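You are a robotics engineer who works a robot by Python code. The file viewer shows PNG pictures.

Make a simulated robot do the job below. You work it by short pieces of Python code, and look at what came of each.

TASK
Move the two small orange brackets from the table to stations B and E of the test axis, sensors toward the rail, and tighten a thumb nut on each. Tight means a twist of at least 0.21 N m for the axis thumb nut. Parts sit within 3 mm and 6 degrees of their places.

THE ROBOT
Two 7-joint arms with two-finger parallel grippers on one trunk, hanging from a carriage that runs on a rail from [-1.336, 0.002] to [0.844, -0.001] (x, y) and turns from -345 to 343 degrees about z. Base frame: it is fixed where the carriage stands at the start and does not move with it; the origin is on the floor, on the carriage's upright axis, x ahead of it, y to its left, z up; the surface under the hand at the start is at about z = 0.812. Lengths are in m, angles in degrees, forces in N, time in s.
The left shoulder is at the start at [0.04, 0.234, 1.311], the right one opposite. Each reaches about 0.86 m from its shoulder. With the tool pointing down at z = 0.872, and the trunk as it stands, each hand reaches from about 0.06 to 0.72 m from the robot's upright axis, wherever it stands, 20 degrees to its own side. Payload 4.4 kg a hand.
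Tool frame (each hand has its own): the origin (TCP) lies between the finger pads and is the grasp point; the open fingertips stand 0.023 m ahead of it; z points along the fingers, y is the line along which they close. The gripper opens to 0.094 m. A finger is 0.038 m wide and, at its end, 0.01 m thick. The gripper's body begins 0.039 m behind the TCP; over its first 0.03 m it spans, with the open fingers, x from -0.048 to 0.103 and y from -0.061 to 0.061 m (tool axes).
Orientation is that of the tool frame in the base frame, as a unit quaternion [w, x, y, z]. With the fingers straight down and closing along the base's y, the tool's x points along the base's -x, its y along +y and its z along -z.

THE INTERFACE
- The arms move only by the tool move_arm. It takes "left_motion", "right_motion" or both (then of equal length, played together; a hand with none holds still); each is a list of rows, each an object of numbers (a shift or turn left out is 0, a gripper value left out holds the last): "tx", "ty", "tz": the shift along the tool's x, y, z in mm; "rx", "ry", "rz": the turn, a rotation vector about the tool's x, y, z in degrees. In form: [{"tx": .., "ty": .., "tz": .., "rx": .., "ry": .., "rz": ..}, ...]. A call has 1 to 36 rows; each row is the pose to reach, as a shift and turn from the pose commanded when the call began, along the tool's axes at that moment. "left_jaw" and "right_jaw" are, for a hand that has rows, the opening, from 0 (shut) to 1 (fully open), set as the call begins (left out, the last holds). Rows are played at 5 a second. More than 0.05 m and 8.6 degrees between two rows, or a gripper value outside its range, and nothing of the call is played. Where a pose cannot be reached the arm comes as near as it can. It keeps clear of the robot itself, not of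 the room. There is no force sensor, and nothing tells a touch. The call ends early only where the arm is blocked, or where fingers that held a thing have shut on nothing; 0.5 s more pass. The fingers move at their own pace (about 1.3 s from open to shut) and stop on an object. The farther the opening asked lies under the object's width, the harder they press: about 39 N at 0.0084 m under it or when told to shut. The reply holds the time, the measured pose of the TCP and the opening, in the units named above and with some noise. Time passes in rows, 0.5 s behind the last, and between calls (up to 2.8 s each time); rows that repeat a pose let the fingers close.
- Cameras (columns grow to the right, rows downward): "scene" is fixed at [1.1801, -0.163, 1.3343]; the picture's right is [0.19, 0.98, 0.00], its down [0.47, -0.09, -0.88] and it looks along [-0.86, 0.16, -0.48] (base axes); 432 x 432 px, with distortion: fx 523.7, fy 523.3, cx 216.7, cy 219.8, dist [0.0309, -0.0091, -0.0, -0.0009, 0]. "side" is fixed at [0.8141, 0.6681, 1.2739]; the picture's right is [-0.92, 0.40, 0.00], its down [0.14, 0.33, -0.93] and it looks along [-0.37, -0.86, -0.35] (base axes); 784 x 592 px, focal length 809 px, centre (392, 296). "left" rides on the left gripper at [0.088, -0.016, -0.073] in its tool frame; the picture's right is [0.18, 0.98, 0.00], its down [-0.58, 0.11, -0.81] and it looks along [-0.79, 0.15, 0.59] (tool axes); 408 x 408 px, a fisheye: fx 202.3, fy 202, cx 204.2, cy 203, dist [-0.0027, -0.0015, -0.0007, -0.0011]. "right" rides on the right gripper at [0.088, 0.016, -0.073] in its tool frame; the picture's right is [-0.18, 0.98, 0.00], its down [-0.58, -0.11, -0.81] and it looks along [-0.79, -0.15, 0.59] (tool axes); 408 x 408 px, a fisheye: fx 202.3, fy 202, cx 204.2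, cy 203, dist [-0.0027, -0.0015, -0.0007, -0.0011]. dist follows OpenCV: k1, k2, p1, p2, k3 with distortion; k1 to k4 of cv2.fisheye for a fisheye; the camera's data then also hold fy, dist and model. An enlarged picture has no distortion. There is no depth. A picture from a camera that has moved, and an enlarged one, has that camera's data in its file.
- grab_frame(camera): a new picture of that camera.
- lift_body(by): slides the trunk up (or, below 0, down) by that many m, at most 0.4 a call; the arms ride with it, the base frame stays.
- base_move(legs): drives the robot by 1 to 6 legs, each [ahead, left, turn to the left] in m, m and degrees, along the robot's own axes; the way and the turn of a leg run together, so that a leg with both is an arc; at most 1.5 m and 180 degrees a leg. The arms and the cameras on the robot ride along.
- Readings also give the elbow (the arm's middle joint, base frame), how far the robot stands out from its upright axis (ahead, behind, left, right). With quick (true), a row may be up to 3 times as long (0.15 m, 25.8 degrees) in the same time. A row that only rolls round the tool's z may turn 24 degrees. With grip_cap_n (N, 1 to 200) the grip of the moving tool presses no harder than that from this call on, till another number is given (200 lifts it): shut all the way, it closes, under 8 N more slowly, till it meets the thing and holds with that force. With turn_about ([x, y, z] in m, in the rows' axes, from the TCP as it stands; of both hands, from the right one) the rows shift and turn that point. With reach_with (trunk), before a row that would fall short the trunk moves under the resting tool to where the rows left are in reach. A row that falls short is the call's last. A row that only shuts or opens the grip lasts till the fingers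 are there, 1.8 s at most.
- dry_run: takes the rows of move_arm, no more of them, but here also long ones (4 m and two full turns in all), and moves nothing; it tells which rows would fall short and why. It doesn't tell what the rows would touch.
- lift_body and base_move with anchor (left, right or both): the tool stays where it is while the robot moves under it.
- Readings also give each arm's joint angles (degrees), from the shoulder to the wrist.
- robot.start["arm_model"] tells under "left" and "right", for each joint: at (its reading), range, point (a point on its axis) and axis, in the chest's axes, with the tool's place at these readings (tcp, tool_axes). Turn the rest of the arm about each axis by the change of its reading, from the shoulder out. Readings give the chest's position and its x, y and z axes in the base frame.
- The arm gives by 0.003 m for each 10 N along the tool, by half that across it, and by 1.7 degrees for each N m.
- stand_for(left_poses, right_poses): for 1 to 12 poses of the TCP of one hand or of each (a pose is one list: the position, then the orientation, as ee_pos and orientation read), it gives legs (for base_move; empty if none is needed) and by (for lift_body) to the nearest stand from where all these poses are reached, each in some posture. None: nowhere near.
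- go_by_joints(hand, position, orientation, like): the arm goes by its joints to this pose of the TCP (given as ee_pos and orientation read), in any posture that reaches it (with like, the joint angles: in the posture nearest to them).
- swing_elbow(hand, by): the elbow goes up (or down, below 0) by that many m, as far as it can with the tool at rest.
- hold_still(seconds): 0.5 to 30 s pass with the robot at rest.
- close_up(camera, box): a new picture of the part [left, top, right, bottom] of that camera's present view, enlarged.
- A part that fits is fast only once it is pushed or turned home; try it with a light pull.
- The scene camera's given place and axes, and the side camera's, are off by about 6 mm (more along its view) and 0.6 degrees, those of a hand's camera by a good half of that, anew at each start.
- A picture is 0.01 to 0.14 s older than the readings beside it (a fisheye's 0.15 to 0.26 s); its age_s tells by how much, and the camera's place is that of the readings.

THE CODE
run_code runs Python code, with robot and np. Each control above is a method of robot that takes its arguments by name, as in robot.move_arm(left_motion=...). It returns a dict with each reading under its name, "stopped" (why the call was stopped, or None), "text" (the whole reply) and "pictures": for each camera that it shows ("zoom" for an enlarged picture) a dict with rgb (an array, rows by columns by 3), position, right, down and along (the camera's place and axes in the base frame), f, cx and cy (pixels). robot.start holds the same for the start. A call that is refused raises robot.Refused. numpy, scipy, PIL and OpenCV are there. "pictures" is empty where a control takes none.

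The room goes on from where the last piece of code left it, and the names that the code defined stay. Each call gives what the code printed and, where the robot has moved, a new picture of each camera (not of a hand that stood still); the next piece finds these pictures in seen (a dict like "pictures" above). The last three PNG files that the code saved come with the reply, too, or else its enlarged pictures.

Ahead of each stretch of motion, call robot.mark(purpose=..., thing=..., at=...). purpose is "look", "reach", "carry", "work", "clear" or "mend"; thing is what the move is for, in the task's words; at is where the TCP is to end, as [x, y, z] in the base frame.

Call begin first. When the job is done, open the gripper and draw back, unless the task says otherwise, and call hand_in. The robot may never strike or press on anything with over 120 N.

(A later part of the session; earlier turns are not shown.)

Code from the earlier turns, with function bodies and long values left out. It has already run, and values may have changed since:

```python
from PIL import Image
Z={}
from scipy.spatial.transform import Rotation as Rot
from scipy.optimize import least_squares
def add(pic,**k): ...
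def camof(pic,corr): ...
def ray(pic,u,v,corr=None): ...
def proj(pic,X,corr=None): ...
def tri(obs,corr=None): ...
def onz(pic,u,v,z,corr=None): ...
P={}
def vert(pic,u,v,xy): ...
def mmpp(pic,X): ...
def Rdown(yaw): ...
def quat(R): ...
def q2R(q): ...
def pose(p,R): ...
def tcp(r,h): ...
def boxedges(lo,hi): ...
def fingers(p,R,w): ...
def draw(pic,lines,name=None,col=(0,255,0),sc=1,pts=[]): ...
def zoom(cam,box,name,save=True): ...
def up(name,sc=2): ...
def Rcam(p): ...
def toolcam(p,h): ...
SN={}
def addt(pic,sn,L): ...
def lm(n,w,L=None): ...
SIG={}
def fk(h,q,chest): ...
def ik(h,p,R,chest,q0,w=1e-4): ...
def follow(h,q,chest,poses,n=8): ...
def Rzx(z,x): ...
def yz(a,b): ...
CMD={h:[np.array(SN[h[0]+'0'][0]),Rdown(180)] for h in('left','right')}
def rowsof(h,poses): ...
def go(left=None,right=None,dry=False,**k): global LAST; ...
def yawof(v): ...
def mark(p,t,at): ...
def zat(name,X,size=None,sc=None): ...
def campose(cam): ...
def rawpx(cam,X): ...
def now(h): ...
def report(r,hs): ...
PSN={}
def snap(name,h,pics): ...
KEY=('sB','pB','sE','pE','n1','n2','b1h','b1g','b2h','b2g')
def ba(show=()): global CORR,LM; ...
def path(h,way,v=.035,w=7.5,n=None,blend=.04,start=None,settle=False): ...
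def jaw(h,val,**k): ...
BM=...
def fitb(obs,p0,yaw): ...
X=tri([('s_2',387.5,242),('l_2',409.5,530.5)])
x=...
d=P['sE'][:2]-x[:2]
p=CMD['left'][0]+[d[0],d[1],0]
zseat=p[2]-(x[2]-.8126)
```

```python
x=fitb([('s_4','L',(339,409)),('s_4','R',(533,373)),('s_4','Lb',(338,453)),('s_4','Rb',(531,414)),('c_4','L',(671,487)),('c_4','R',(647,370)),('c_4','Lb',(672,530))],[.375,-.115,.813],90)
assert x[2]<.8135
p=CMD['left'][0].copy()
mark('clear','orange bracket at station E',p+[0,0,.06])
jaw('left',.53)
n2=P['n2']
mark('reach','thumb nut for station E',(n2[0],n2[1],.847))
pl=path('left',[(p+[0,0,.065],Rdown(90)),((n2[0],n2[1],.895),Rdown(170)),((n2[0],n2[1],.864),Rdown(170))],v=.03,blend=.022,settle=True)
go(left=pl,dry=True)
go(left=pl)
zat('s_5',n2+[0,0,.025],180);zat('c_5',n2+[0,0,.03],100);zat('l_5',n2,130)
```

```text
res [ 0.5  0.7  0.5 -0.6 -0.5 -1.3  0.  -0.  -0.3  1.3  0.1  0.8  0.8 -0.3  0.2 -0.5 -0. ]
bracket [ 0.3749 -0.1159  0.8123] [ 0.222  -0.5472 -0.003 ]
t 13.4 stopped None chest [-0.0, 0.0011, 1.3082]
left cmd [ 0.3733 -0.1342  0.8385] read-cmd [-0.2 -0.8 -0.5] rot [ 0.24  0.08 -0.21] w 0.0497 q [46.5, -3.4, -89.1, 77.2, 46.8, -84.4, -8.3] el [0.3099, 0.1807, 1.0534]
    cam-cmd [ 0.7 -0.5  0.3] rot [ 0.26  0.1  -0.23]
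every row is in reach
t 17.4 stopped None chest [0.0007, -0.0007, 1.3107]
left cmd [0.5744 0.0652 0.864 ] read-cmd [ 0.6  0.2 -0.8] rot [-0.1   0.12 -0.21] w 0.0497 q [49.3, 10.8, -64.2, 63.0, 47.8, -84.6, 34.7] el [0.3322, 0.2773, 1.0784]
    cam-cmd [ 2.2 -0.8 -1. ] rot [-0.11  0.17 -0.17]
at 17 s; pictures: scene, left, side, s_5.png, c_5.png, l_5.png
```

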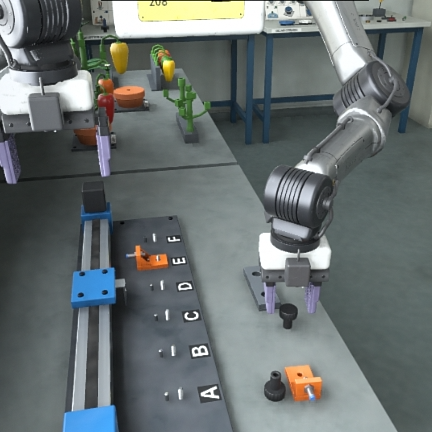

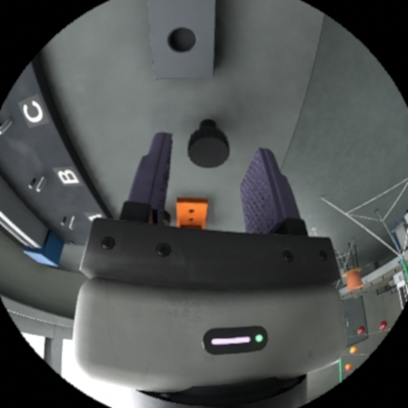

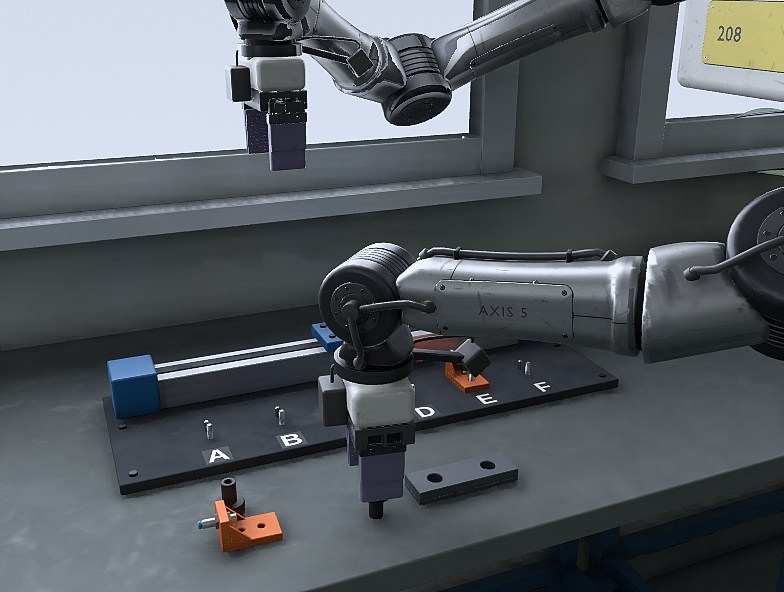

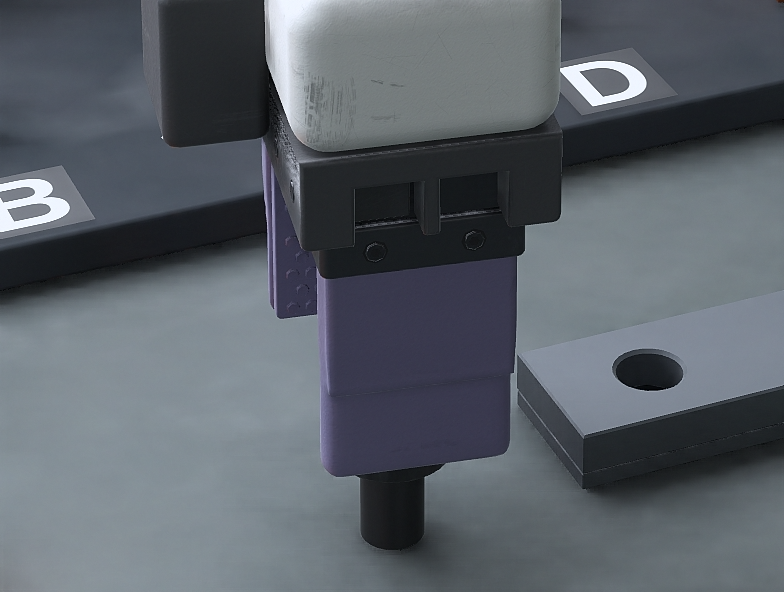

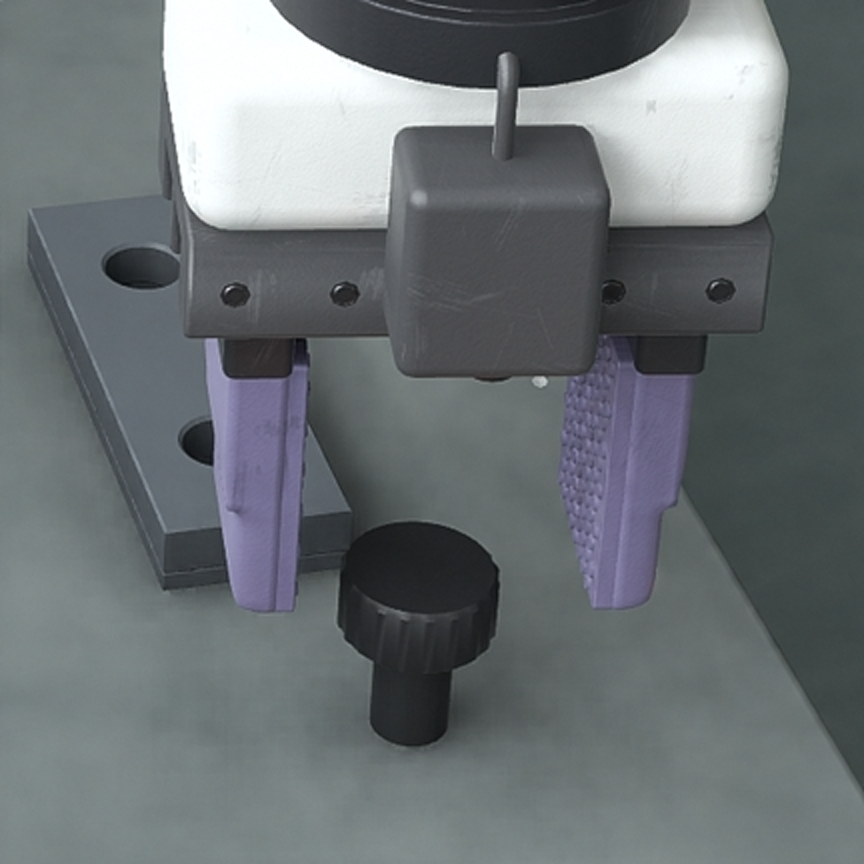

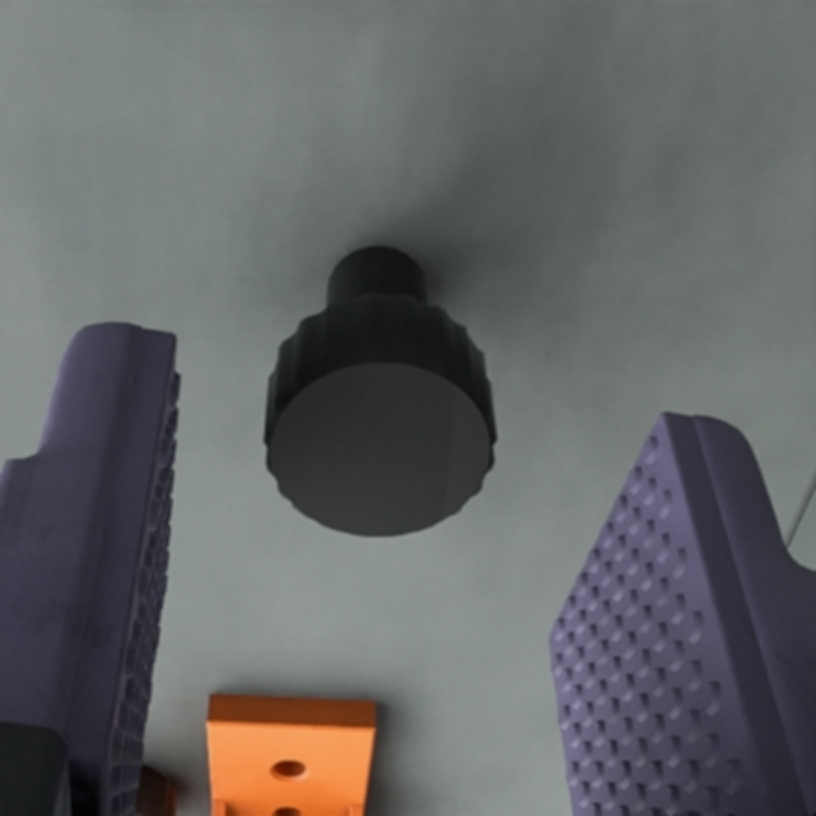

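```python
snap('l5','left',[])
p,R,w=SN['l5'];SN['l5']=((p+tcp(LAST,'left')[0])/2,R,w)
T5=[('s_5',('f',-1,1),(375.5,251.5)),('s_5',('f',1,1),(475,240)),('c_5',('b',-1,-2),(234.5,294.5)),('c_5',('b',-1,-1),(344.5,293.5)),('c_5',('b',-1,2),(720.5,290.5))]
for pic,n,uv in T5:addt(pic,'l5',[(n,uv)])
PSN['l_5']='l5';SIG['l_5']=2
add('l_5',n2=(380,450),b1h=(288.5,769.5))
ba(KEY)
def fitt(obs,h):
    p0,R0=now(h);w=LAST[h+'_gripper_width']
    def f(x):
        R=Rot.from_rotvec(x[3:]).as_matrix()@R0
        return np.concatenate([(proj(pic,x[:3]+R@lm(n,w))-uv)/SIG.get(pic,1) for pic,n,uv in obs]+[x[3:]/.002])
    s=least_squares(f,np.r_[p0,0,0,0],x_scale=.001);print('res',s.fun.round(1));print('tool',s.x[:3],'minus cmd',(s.x[:3]-CMD[h][0])*1000);return s.x[:3]
t=fitt(T5,'left');print('nut-tool',(P['n2']-t)*1000)
```

```text
cost 42.072248870631505 303
{'s': array([-0.0024,  0.0029,  0.0047, -0.0013, -0.0042, -0.0047]), 'c': array([ 0.0049, -0.0007,  0.0013,  0.0043, -0.004 ,  0.0054]), 'l': array([-0.0047,  0.0022,  0.002 ,  0.0012,  0.004 , -0.003 ]), 'r': array([ 0.0009,  0.0002,  0.0042, -0.0016,  0.0001,  0.0059])}
LM [ 0.01    0.0154 -0.0343  0.0263  0.0394  0.0216 -0.0498]
{'h1': (array([ 1.3, -0.2,  5. ]), array([-0.  ,  0.04,  0.23])), 'l0': (array([-0.1,  0.3, -0.2]), array([-0.09,  0.02, -0.13])), 'l1': (array([ 0.4, -0.3, -0.3]), array([-0.01,  0.02, -0.  ])), 'l5': (array([0.3, 0.8, 0. ]), array([ 0.07, -0.02,  0.02])), 'r0': (array([-0.8, -0.9,  0. ]), array([ 0.1 , -0.04, -0.04]))}
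sB [ 0.6145 -0.116   0.8293] [0.4387 0.4512 0.3665]
pB [ 0.6145 -0.1341  0.8243] [0.45   0.4617 0.3754]
sE [ 0.3745 -0.1159  0.8293] [0.476  0.4617 0.3685]
pE [ 0.3743 -0.134   0.8243] [0.4893 0.4733 0.3774]
n1 [0.7009 0.0072 0.8351] [0.4571 0.474  0.3586]
n2 [0.5741 0.0646 0.8349] [0.3682 0.4045 0.3372]
b1h [0.6812 0.0485 0.808 ] [0.4426 0.4682 0.3038]
b1g [0.6992 0.0474 0.808 ] [0.4584 0.5116 0.3049]
b2h [0.2399 0.0422 0.808 ] [0.5599 0.5058 0.3044]
b2g [0.2235 0.0341 0.808 ] [0.5834 0.5215 0.3046]
res [ 0.2  0.4 -0.3 -0.2  0.2  0.  -0.1  0.  -0.2 -0.3 -0.   0.  -0. ]
tool [0.576  0.0656 0.8631] minus cmd [ 1.6263  0.4425 -0.8879]
nut-tool [ -1.8491  -1.0089 -28.2338]
at 17 s; pictures: none, as the robot has not moved
```

```python
g=CMD['left'][0]+[-.0013,-.0009,0];g[2]=.8475
go(left=path('left',[(g,Rdown(170))],n=3))
r=jaw('left',0,grip_cap_n=20)
assert .024<r['left_gripper_width']<.030
sE=P['sE'];hv=np.array([sE[0]-.0003,sE[1],.880])
mark('carry','thumb nut to the stud of station E',(sE[0],sE[1],.875))
pl=path('left',[(g+[0,0,.055],Rdown(170)),(hv+[0,0,.022],Rdown(250)),(hv,Rdown(250))],v=.03,blend=.02,settle=True)
go(left=pl,dry=True)
go(left=pl)
zat('s_6',sE+[0,0,.012],100);zat('c_6',sE+[0,0,.03],80);zat('l_6',sE+[0,0,.02],130)
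```

```text
t 18.2 stopped None chest [0.0007, -0.0007, 1.3107]
left cmd [0.5731 0.0643 0.8475] read-cmd [ 0.1 -0.1  0.4] rot [-0.09  0.24 -0.33] w 0.0497 q [48.4, 9.9, -64.5, 60.6, 47.1, -82.5, 33.8] el [0.3298, 0.2714, 1.0723]
    cam-cmd [ 1.2 -1.2 -0. ] rot [-0.17  0.07 -0.23]
t 19.8 stopped None chest [0.0007, -0.0006, 1.3107]
left cmd [0.5731 0.0643 0.8475] read-cmd [ 0.2 -0.1  0.4] rot [-0.09  0.24  0.24] w 0.0264 q [48.3, 9.8, -64.4, 60.6, 47.0, -82.6, 34.3] el [0.3298, 0.2714, 1.0723]
    cam-cmd [ 1.9  0.1 -1.3] rot [-0.04  0.24  0.25]
every row is in reach
t 23.4 stopped None chest [0.0006, 0.0001, 1.3107]
left cmd [ 0.3742 -0.1159  0.88  ] read-cmd [ 1.3 -0.2 -0.5] rot [ 0.07 -0.09  0.05] w 0.0264 q [26.3, -6.4, -59.3, 86.6, 19.8, -105.0, 133.0] el [0.2182, 0.1638, 0.9853]
    cam-cmd [-1.   0.7  0.2] rot [ 0.06 -0.17  0.23]
at 23 s; pictures: scene, left, side, s_6.png, c_6.png, l_6.png
```

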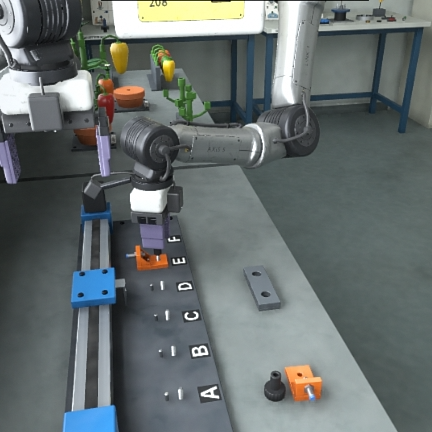

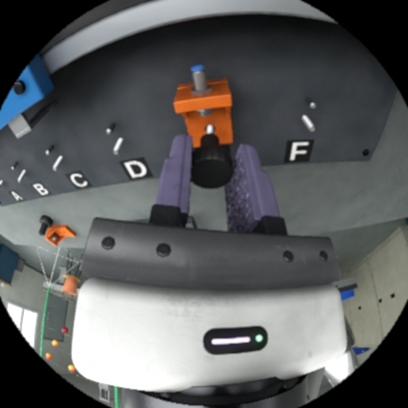

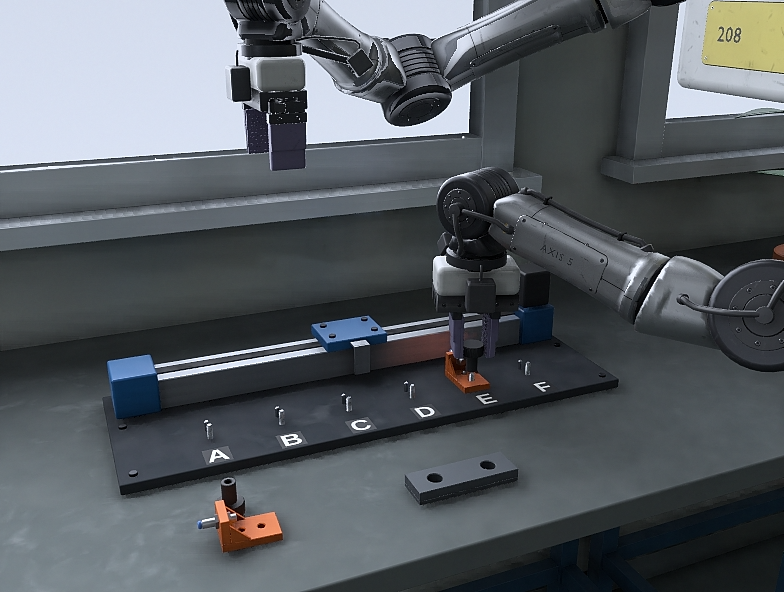

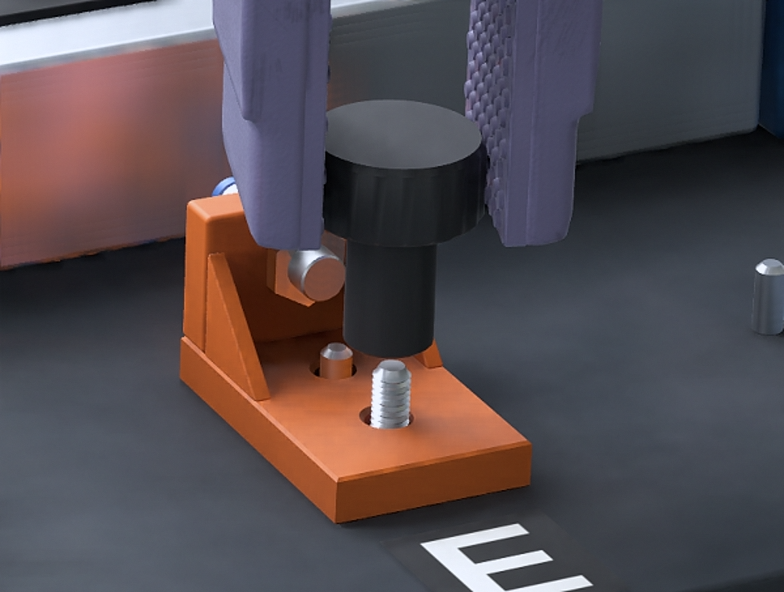

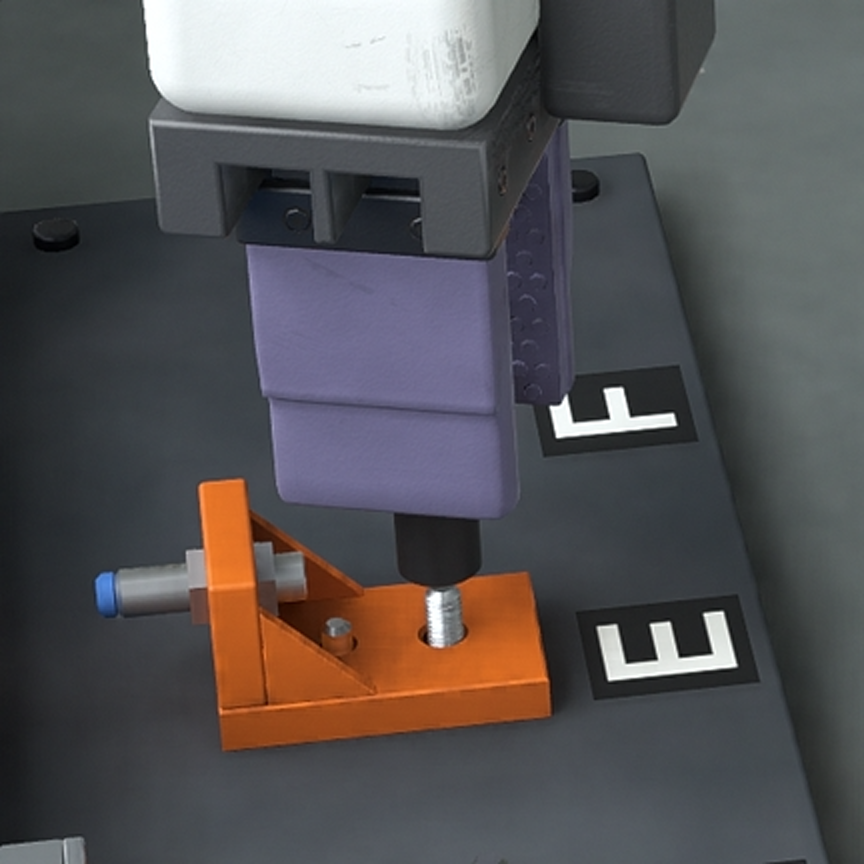

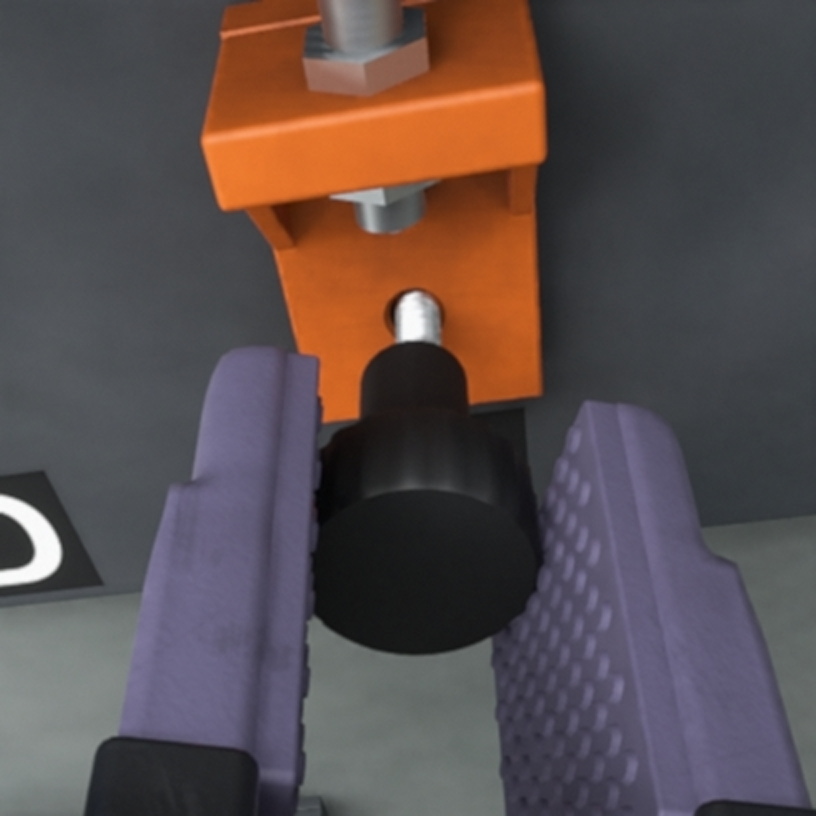

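```python
top=tri([('s_6',404,134),('l_6',425,572)]);print('top',top)
bot=tri([('s_6',388.5,338),('c_6',440.5,563)]);print('bottom',bot)
print('stud',P['sE'],proj('s_6',P['sE']),proj('c_6',P['sE']),proj('l_6',P['sE']))
def circ(c,r,ax=(0,0,1),n=48):
    ax=np.array(ax,float);ax/=np.linalg.norm(ax);u=np.cross(ax,[1,.1,.2]);u/=np.linalg.norm(u);v=np.cross(ax,u);t=np.linspace(0,2*np.pi,n+1)
    return np.array(c)+r*(np.outer(np.cos(t),u)+np.outer(np.sin(t),v))
def nutlines(b,ax=(0,0,1)):
    ax=np.array(ax,float);b=np.array(b)
    return [circ(b,.007,ax),circ(b+ax*.023,.013,ax),circ(b+ax*.035,.013,ax)]
for pic in('s_6','c_6','l_6'):draw(pic,nutlines(bot[0]),pts=[P['sE']])
p=CMD['left'][0].copy();p[2]=.875
go(left=[(p,Rdown(250-20*i)) for i in range(0,16)],dry=True)
```

```text
top (array([ 0.3731, -0.1159,  0.8688]), array([0.897, 0.897]))
bottom (array([ 0.3752, -0.116 ,  0.8342]), array([0.0768, 0.0768]))
stud [ 0.3745 -0.1159  0.8293] [391.9682 365.7173] [443.0347 586.2213] [401.9231 355.8022]
left hand would fall short: row 10, 11, 12, 13, 14, 15, 16 (row 10: the arm would meet the robot's body; short by 0.0 m and 134.0 degrees; another posture of the arm reaches the last pose; with reach_with the robot looks for a place from which the rows are in reach)
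at 23 s; pictures: scene, side, o_s_6.png, o_c_6.png, o_l_6.png
```

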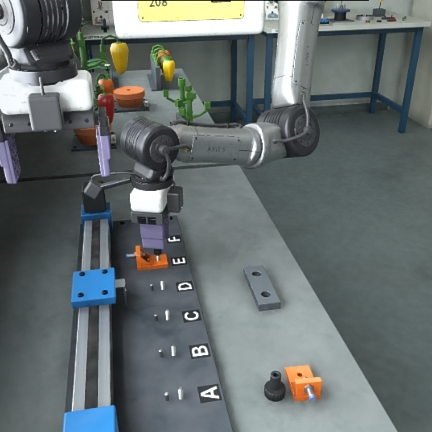

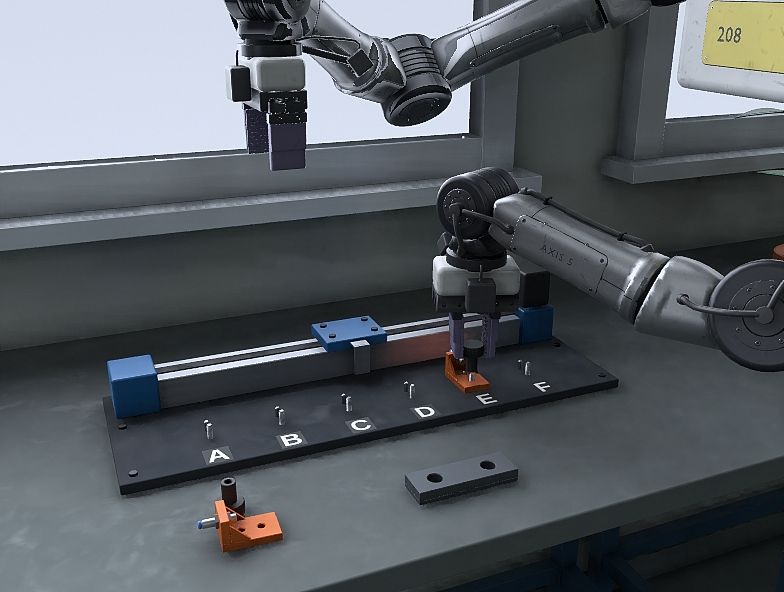

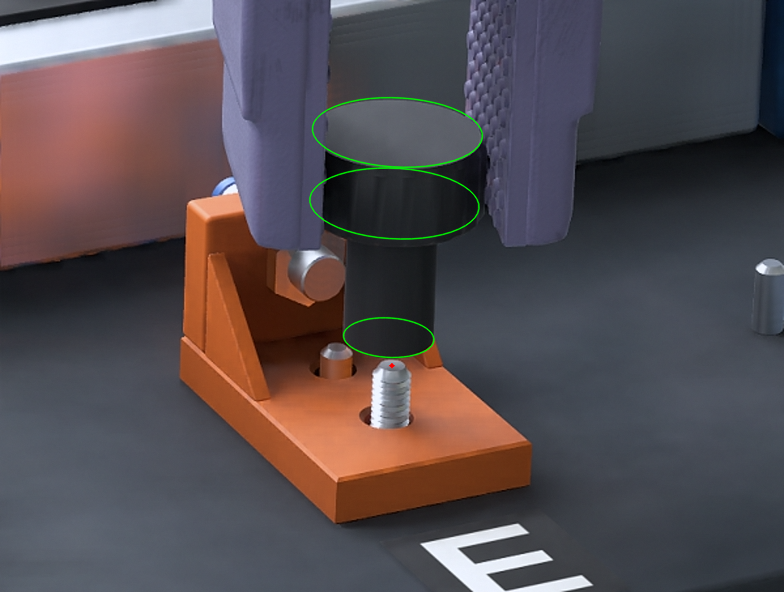

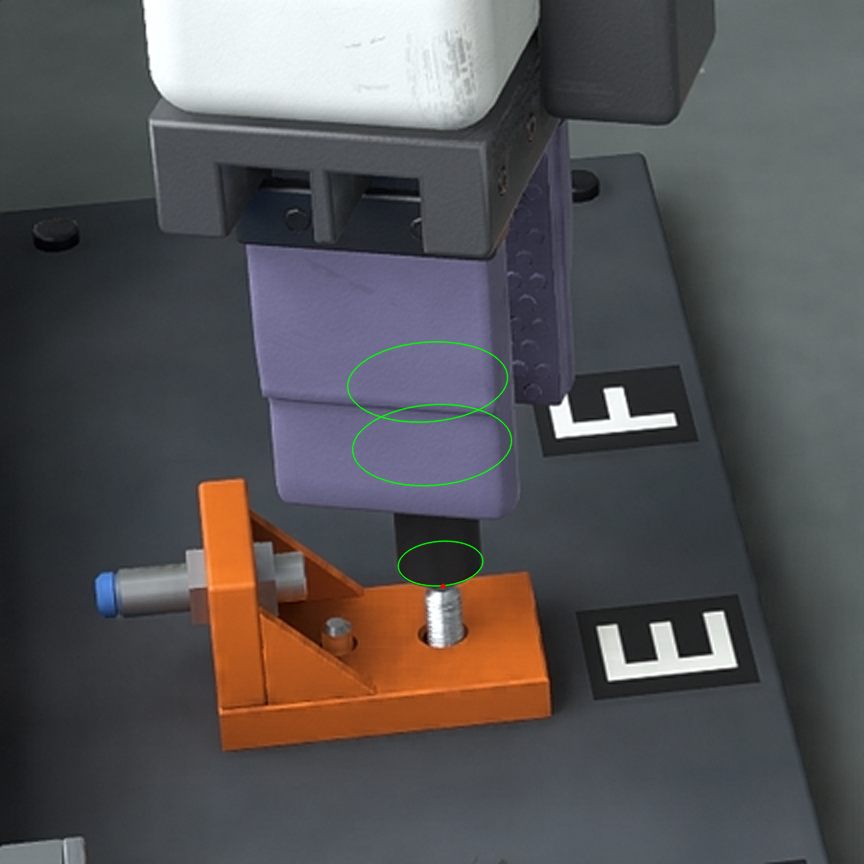

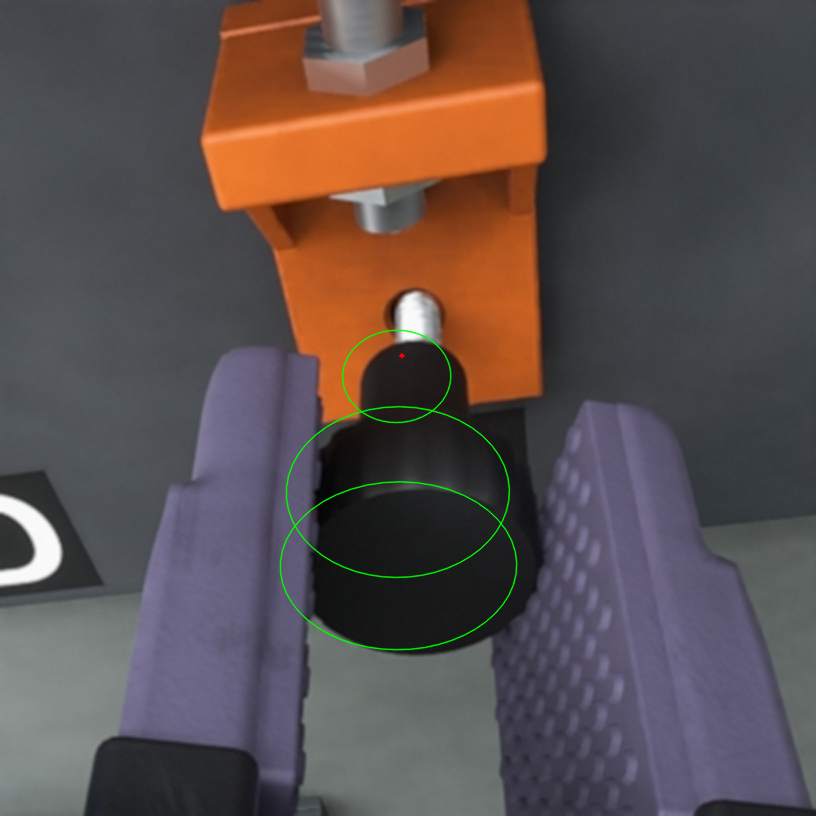

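```python
r=robot.swing_elbow(hand='left',by=.09);LAST=r;print(r['text'][:200]);report(r,['left'])
p=CMD['left'][0].copy();p[2]=.875
go(left=[(p,Rdown(250-20*i)) for i in range(0,17)],dry=True)
zat('s_7',sE+[0,0,.012],100);zat('c_7',sE+[0,0,.03],80);zat('l_7',sE+[0,0,.02],130)
```

```text
time: 24.8
left_ee_pos: [0.3751, -0.1158, 0.8796]
left_orientation: [0.001, -0.574, 0.819, 0.0]
left_gripper_width: 0.0264
left_joint angles: [50.3, 0.6, -88.9, 86.6, 50.2, -88.4, 156.4]
left_elbow: [
t 24.8 stopped None chest [0.0004, 0.0001, 1.3112]
left cmd [ 0.3742 -0.1159  0.88  ] read-cmd [ 0.9  0.1 -0.4] rot [ 0.07 -0.09  0.05] w 0.0264 q [50.3, 0.6, -88.9, 86.6, 50.2, -88.4, 156.4] el [0.3309, 0.206, 1.0724]
    cam-cmd [-1.4  1.   0.4] rot [ 0.07 -0.18  0.19]
left hand would fall short: row 10, 11, 12, 13, 14, 15, 16, 17 (row 10: the arm would meet the robot's body; short by 0.0 m and 134.0 degrees; another posture of the arm reaches the last pose; with reach_with the robot looks for a place from which the rows are in reach)
at 25 s; pictures: scene, side, s_7.png, c_7.png, l_7.png
```

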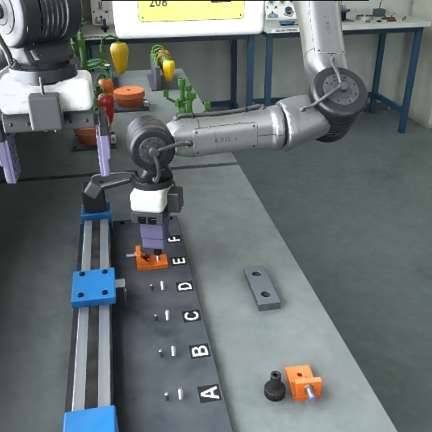

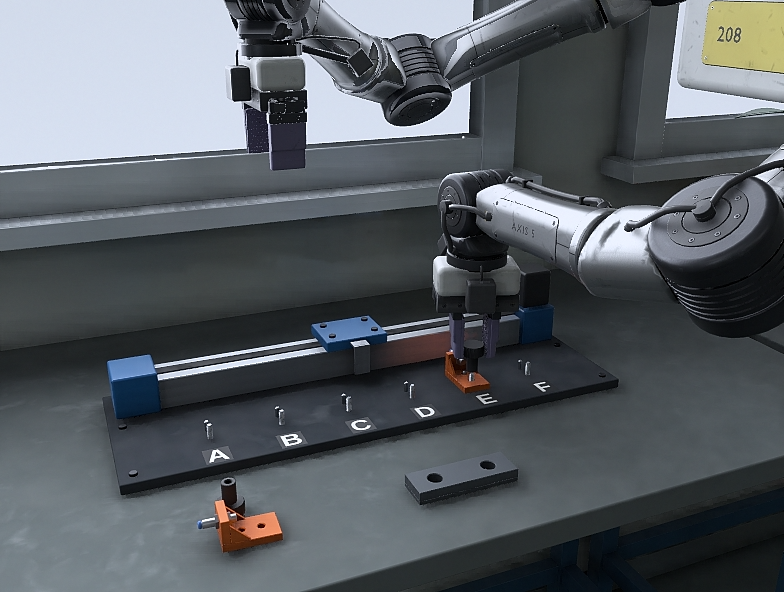

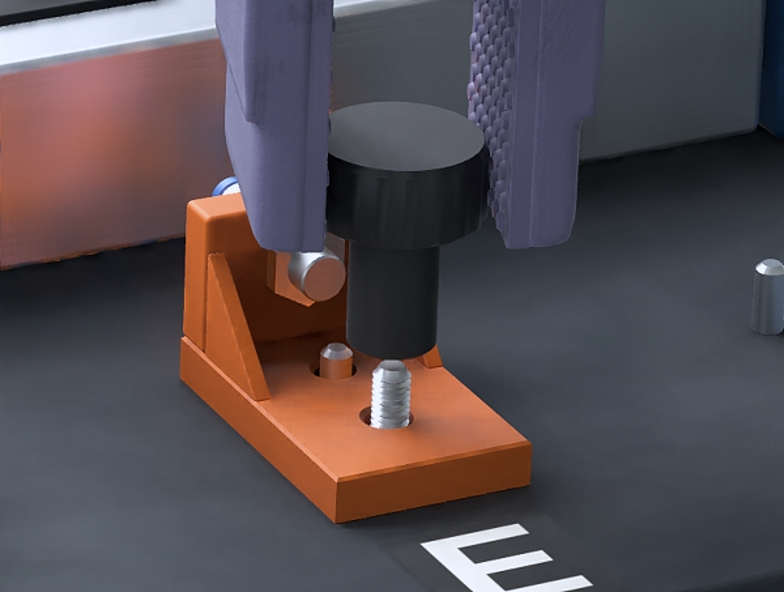

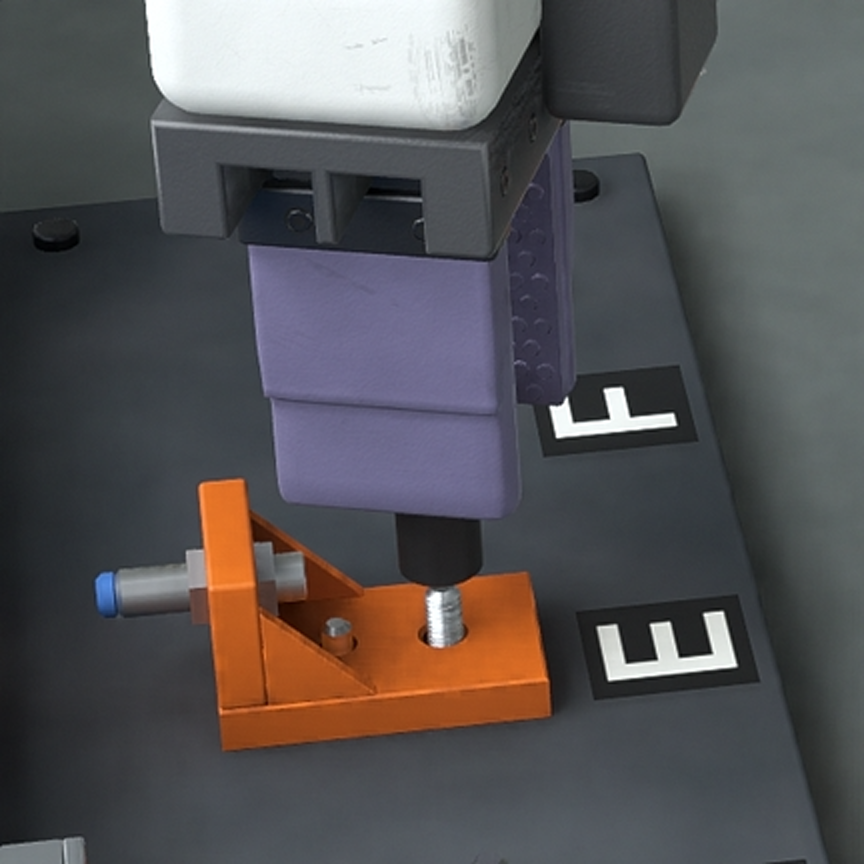

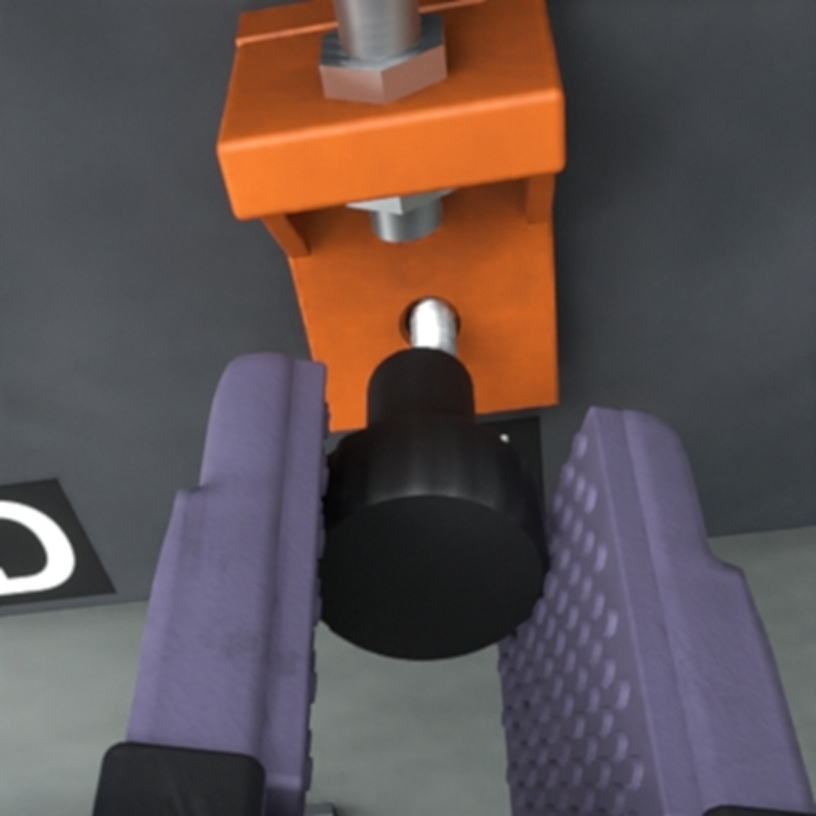

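```python
def rowsof(h,poses):
    p0,R0=CMD[h];out=[];prev=np.zeros(3)
    for p,R in poses:
        t=(np.array(p)-p0)@R0*1000;r=np.degrees(Rot.from_matrix(R0.T@R).as_rotvec());a=np.linalg.norm(r)
        if a>1e-6:
            r2=r*(a-360)/a
            if np.linalg.norm(r2-prev)<np.linalg.norm(r-prev):r=r2
        prev=r
        out.append({k:round(float(v),4) for k,v in zip(('tx','ty','tz','rx','ry','rz'),np.r_[t,r])})
    return out
go(left=[(p,Rdown(250-20*i)) for i in range(0,17)],dry=True)
bot=tri([('s_7',391.5,340),('c_7',442,563)]);print('bottom',bot)
def fitnut(h,pic,top,bot,r_top=.0128):
    pt,Rt=toolcam(Z[pic],h)
    def ext(c,r,ax):
        uv=proj(pic,circ(c,r,ax,180)@Rt.T+pt);return dict(l=uv[:,0].min(),r=uv[:,0].max(),t=uv[:,1].min(),b=uv[:,1].max())
    def f(x):
        ax=np.array([x[3],x[4],1]);ax/=np.linalg.norm(ax);a=ext(x[:3],x[5],ax);b=ext(x[:3]+ax*.035,.007,ax)
        return np.array([a[k]-v for k,v in top.items()]+[b[k]-v for k,v in bot.items()]+[(x[5]-r_top)/.0002,x[3]/.05,x[4]/.05])
    s=least_squares(f,[0,0,.012,0,0,.013],x_scale=.001);print('nut in tool',s.x[:3]*1000,'tilt',np.degrees(s.x[3:5]),'r',s.x[5],s.fun.round(1));return s.x
im=Z['l_7']['rgb'].astype(float);Image.fromarray((np.clip(im/90,0,1)**.7*255).astype(np.uint8)).save('l_7b.png')
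fitnut('left','l_7',dict(t=494,b=660,r=545),dict(t=348,l=367,r=473))
```

```text
every row is in reach
bottom (array([ 0.3748, -0.1158,  0.8339]), array([0.086, 0.086]))
nut in tool [-0.6859  0.8625 11.5665] tilt [-1.2101 -0.5617] r 0.01283504346865078 [ 0.  -0.1 -0.   0.  -0.2  0.2  0.2 -0.4 -0.2]
at 25 s; pictures: scene, side, l_7b.png
```

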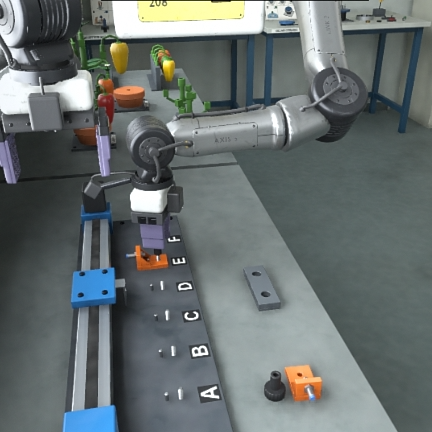

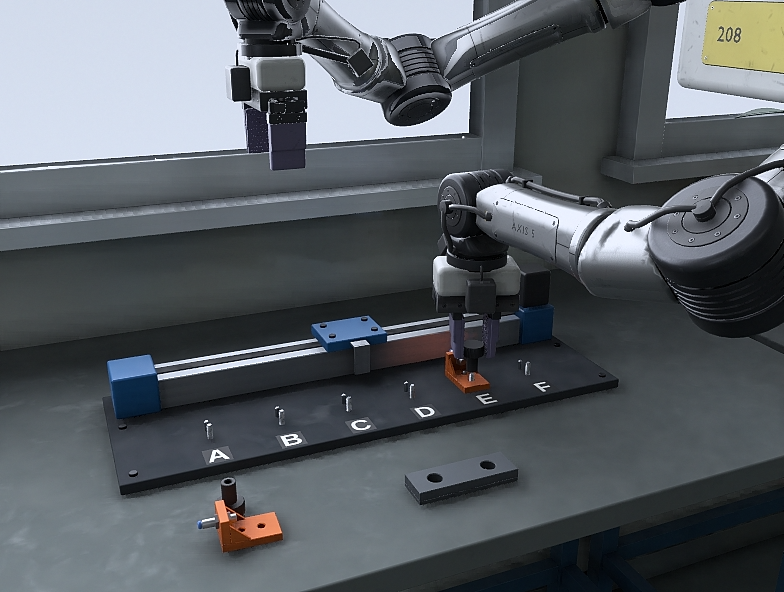

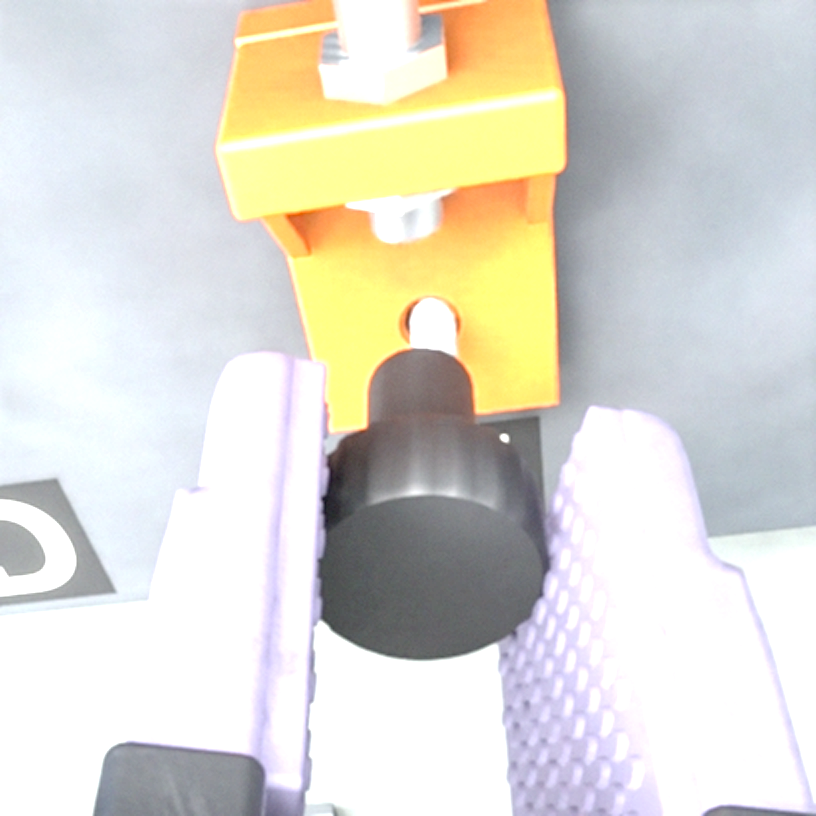

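```python
p=CMD['left'][0].copy();p[2]=.8722
go(left=path('left',[(p,Rdown(250))],n=4))
zat('s_8',sE+[0,0,.012],100);zat('c_8',sE+[0,0,.03],80)
```

```text
t 25.8 stopped None chest [0.0006, 0.0001, 1.3111]
left cmd [ 0.3742 -0.1159  0.8722] read-cmd [-0.1  1.1 -1.2] rot [ 0.07 -0.09  0.05] w 0.0264 q [49.7, 0.5, -89.1, 85.6, 49.6, -87.6, 155.9] el [0.3246, 0.2016, 1.0703]
    cam-cmd [ 1.   0.1 -0.4] rot [ 0.01 -0.1   0.06]
at 26 s; pictures: scene, left, side, s_8.png, c_8.png
```

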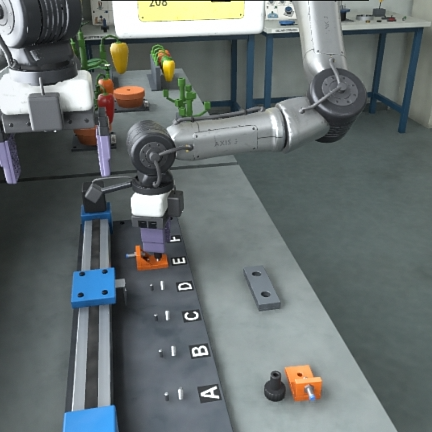

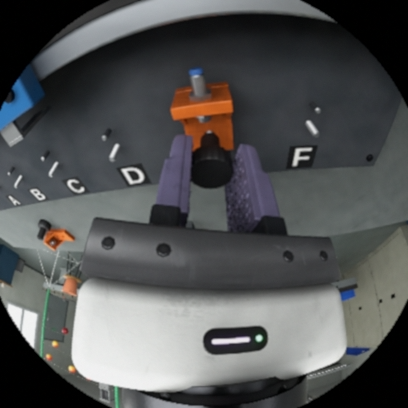

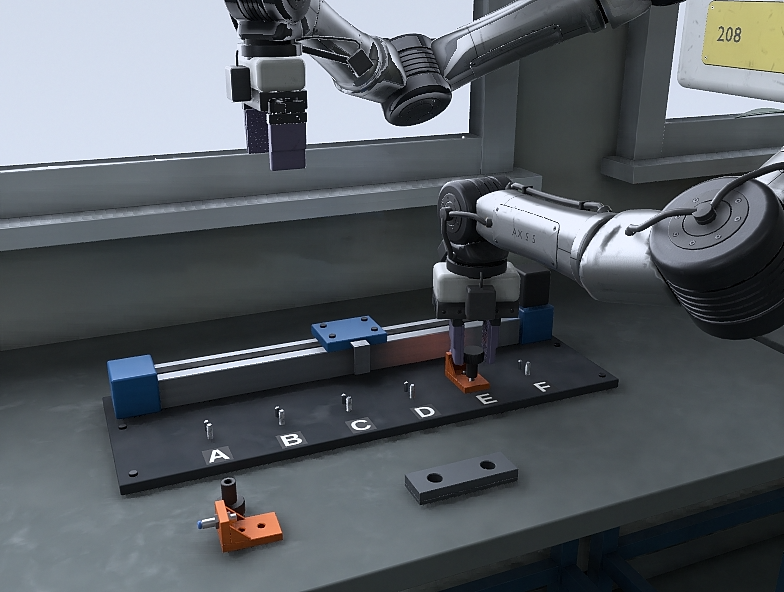

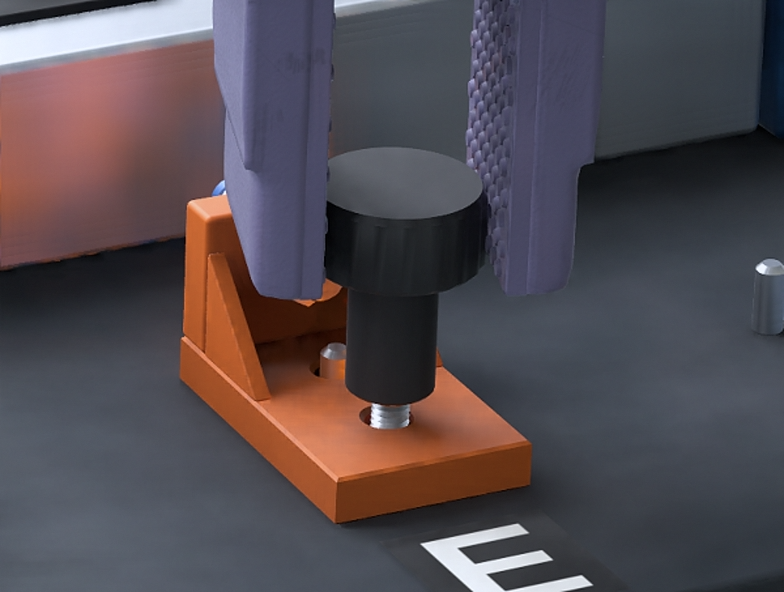

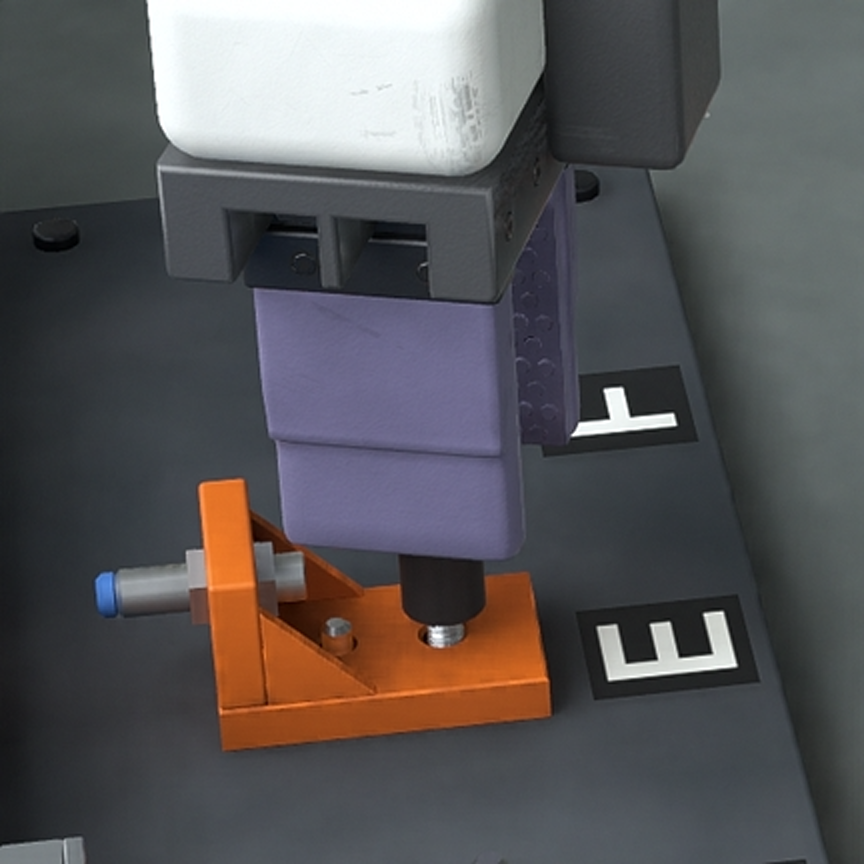

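```python
def roll(h,y0,y1,z1,xy=None,lead=0,step=22):
    p0=CMD[h][0].copy();n=int(np.ceil(abs(y1-y0)/step+1));wt=np.ones(n);wt[0]=wt[-1]=.5;s=np.cumsum(wt)/wt.sum()
    xy=p0[:2] if xy is None else np.array(xy);out=[]
    for i,t in enumerate(s):
        z=p0[2]-lead*min(1,(i+1)/2)+(z1-p0[2]+lead)*t
        out.append((np.r_[p0[:2]+(xy-p0[:2])*t,z],Rdown(y0+(y1-y0)*t)))
    return out
mark('work','thumb nut at station E',(sE[0],sE[1],.869))
go(left=roll('left',250,-55,.8698,lead=.0015))
zat('s_9',sE+[0,0,.012],100);zat('c_9',sE+[0,0,.03],80);zat('l_9',sE+[0,0,.015],130)
```

```text
t 29.2 stopped None chest [0.0003, 0.0002, 1.3103]
left cmd [ 0.3742 -0.1159  0.8698] read-cmd [-0.7  0.9  1.1] rot [ 0.21  0.15 -0.18] w 0.0263 q [76.3, -7.4, -122.7, 85.3, 77.2, -59.0, -134.9] el [0.3932, 0.1613, 1.206]
    cam-cmd [-0.3  1.6 -0.6] rot [ 0.13  0.1  -0.18]
at 29 s; pictures: scene, left, side, s_9.png, c_9.png, l_9.png
```

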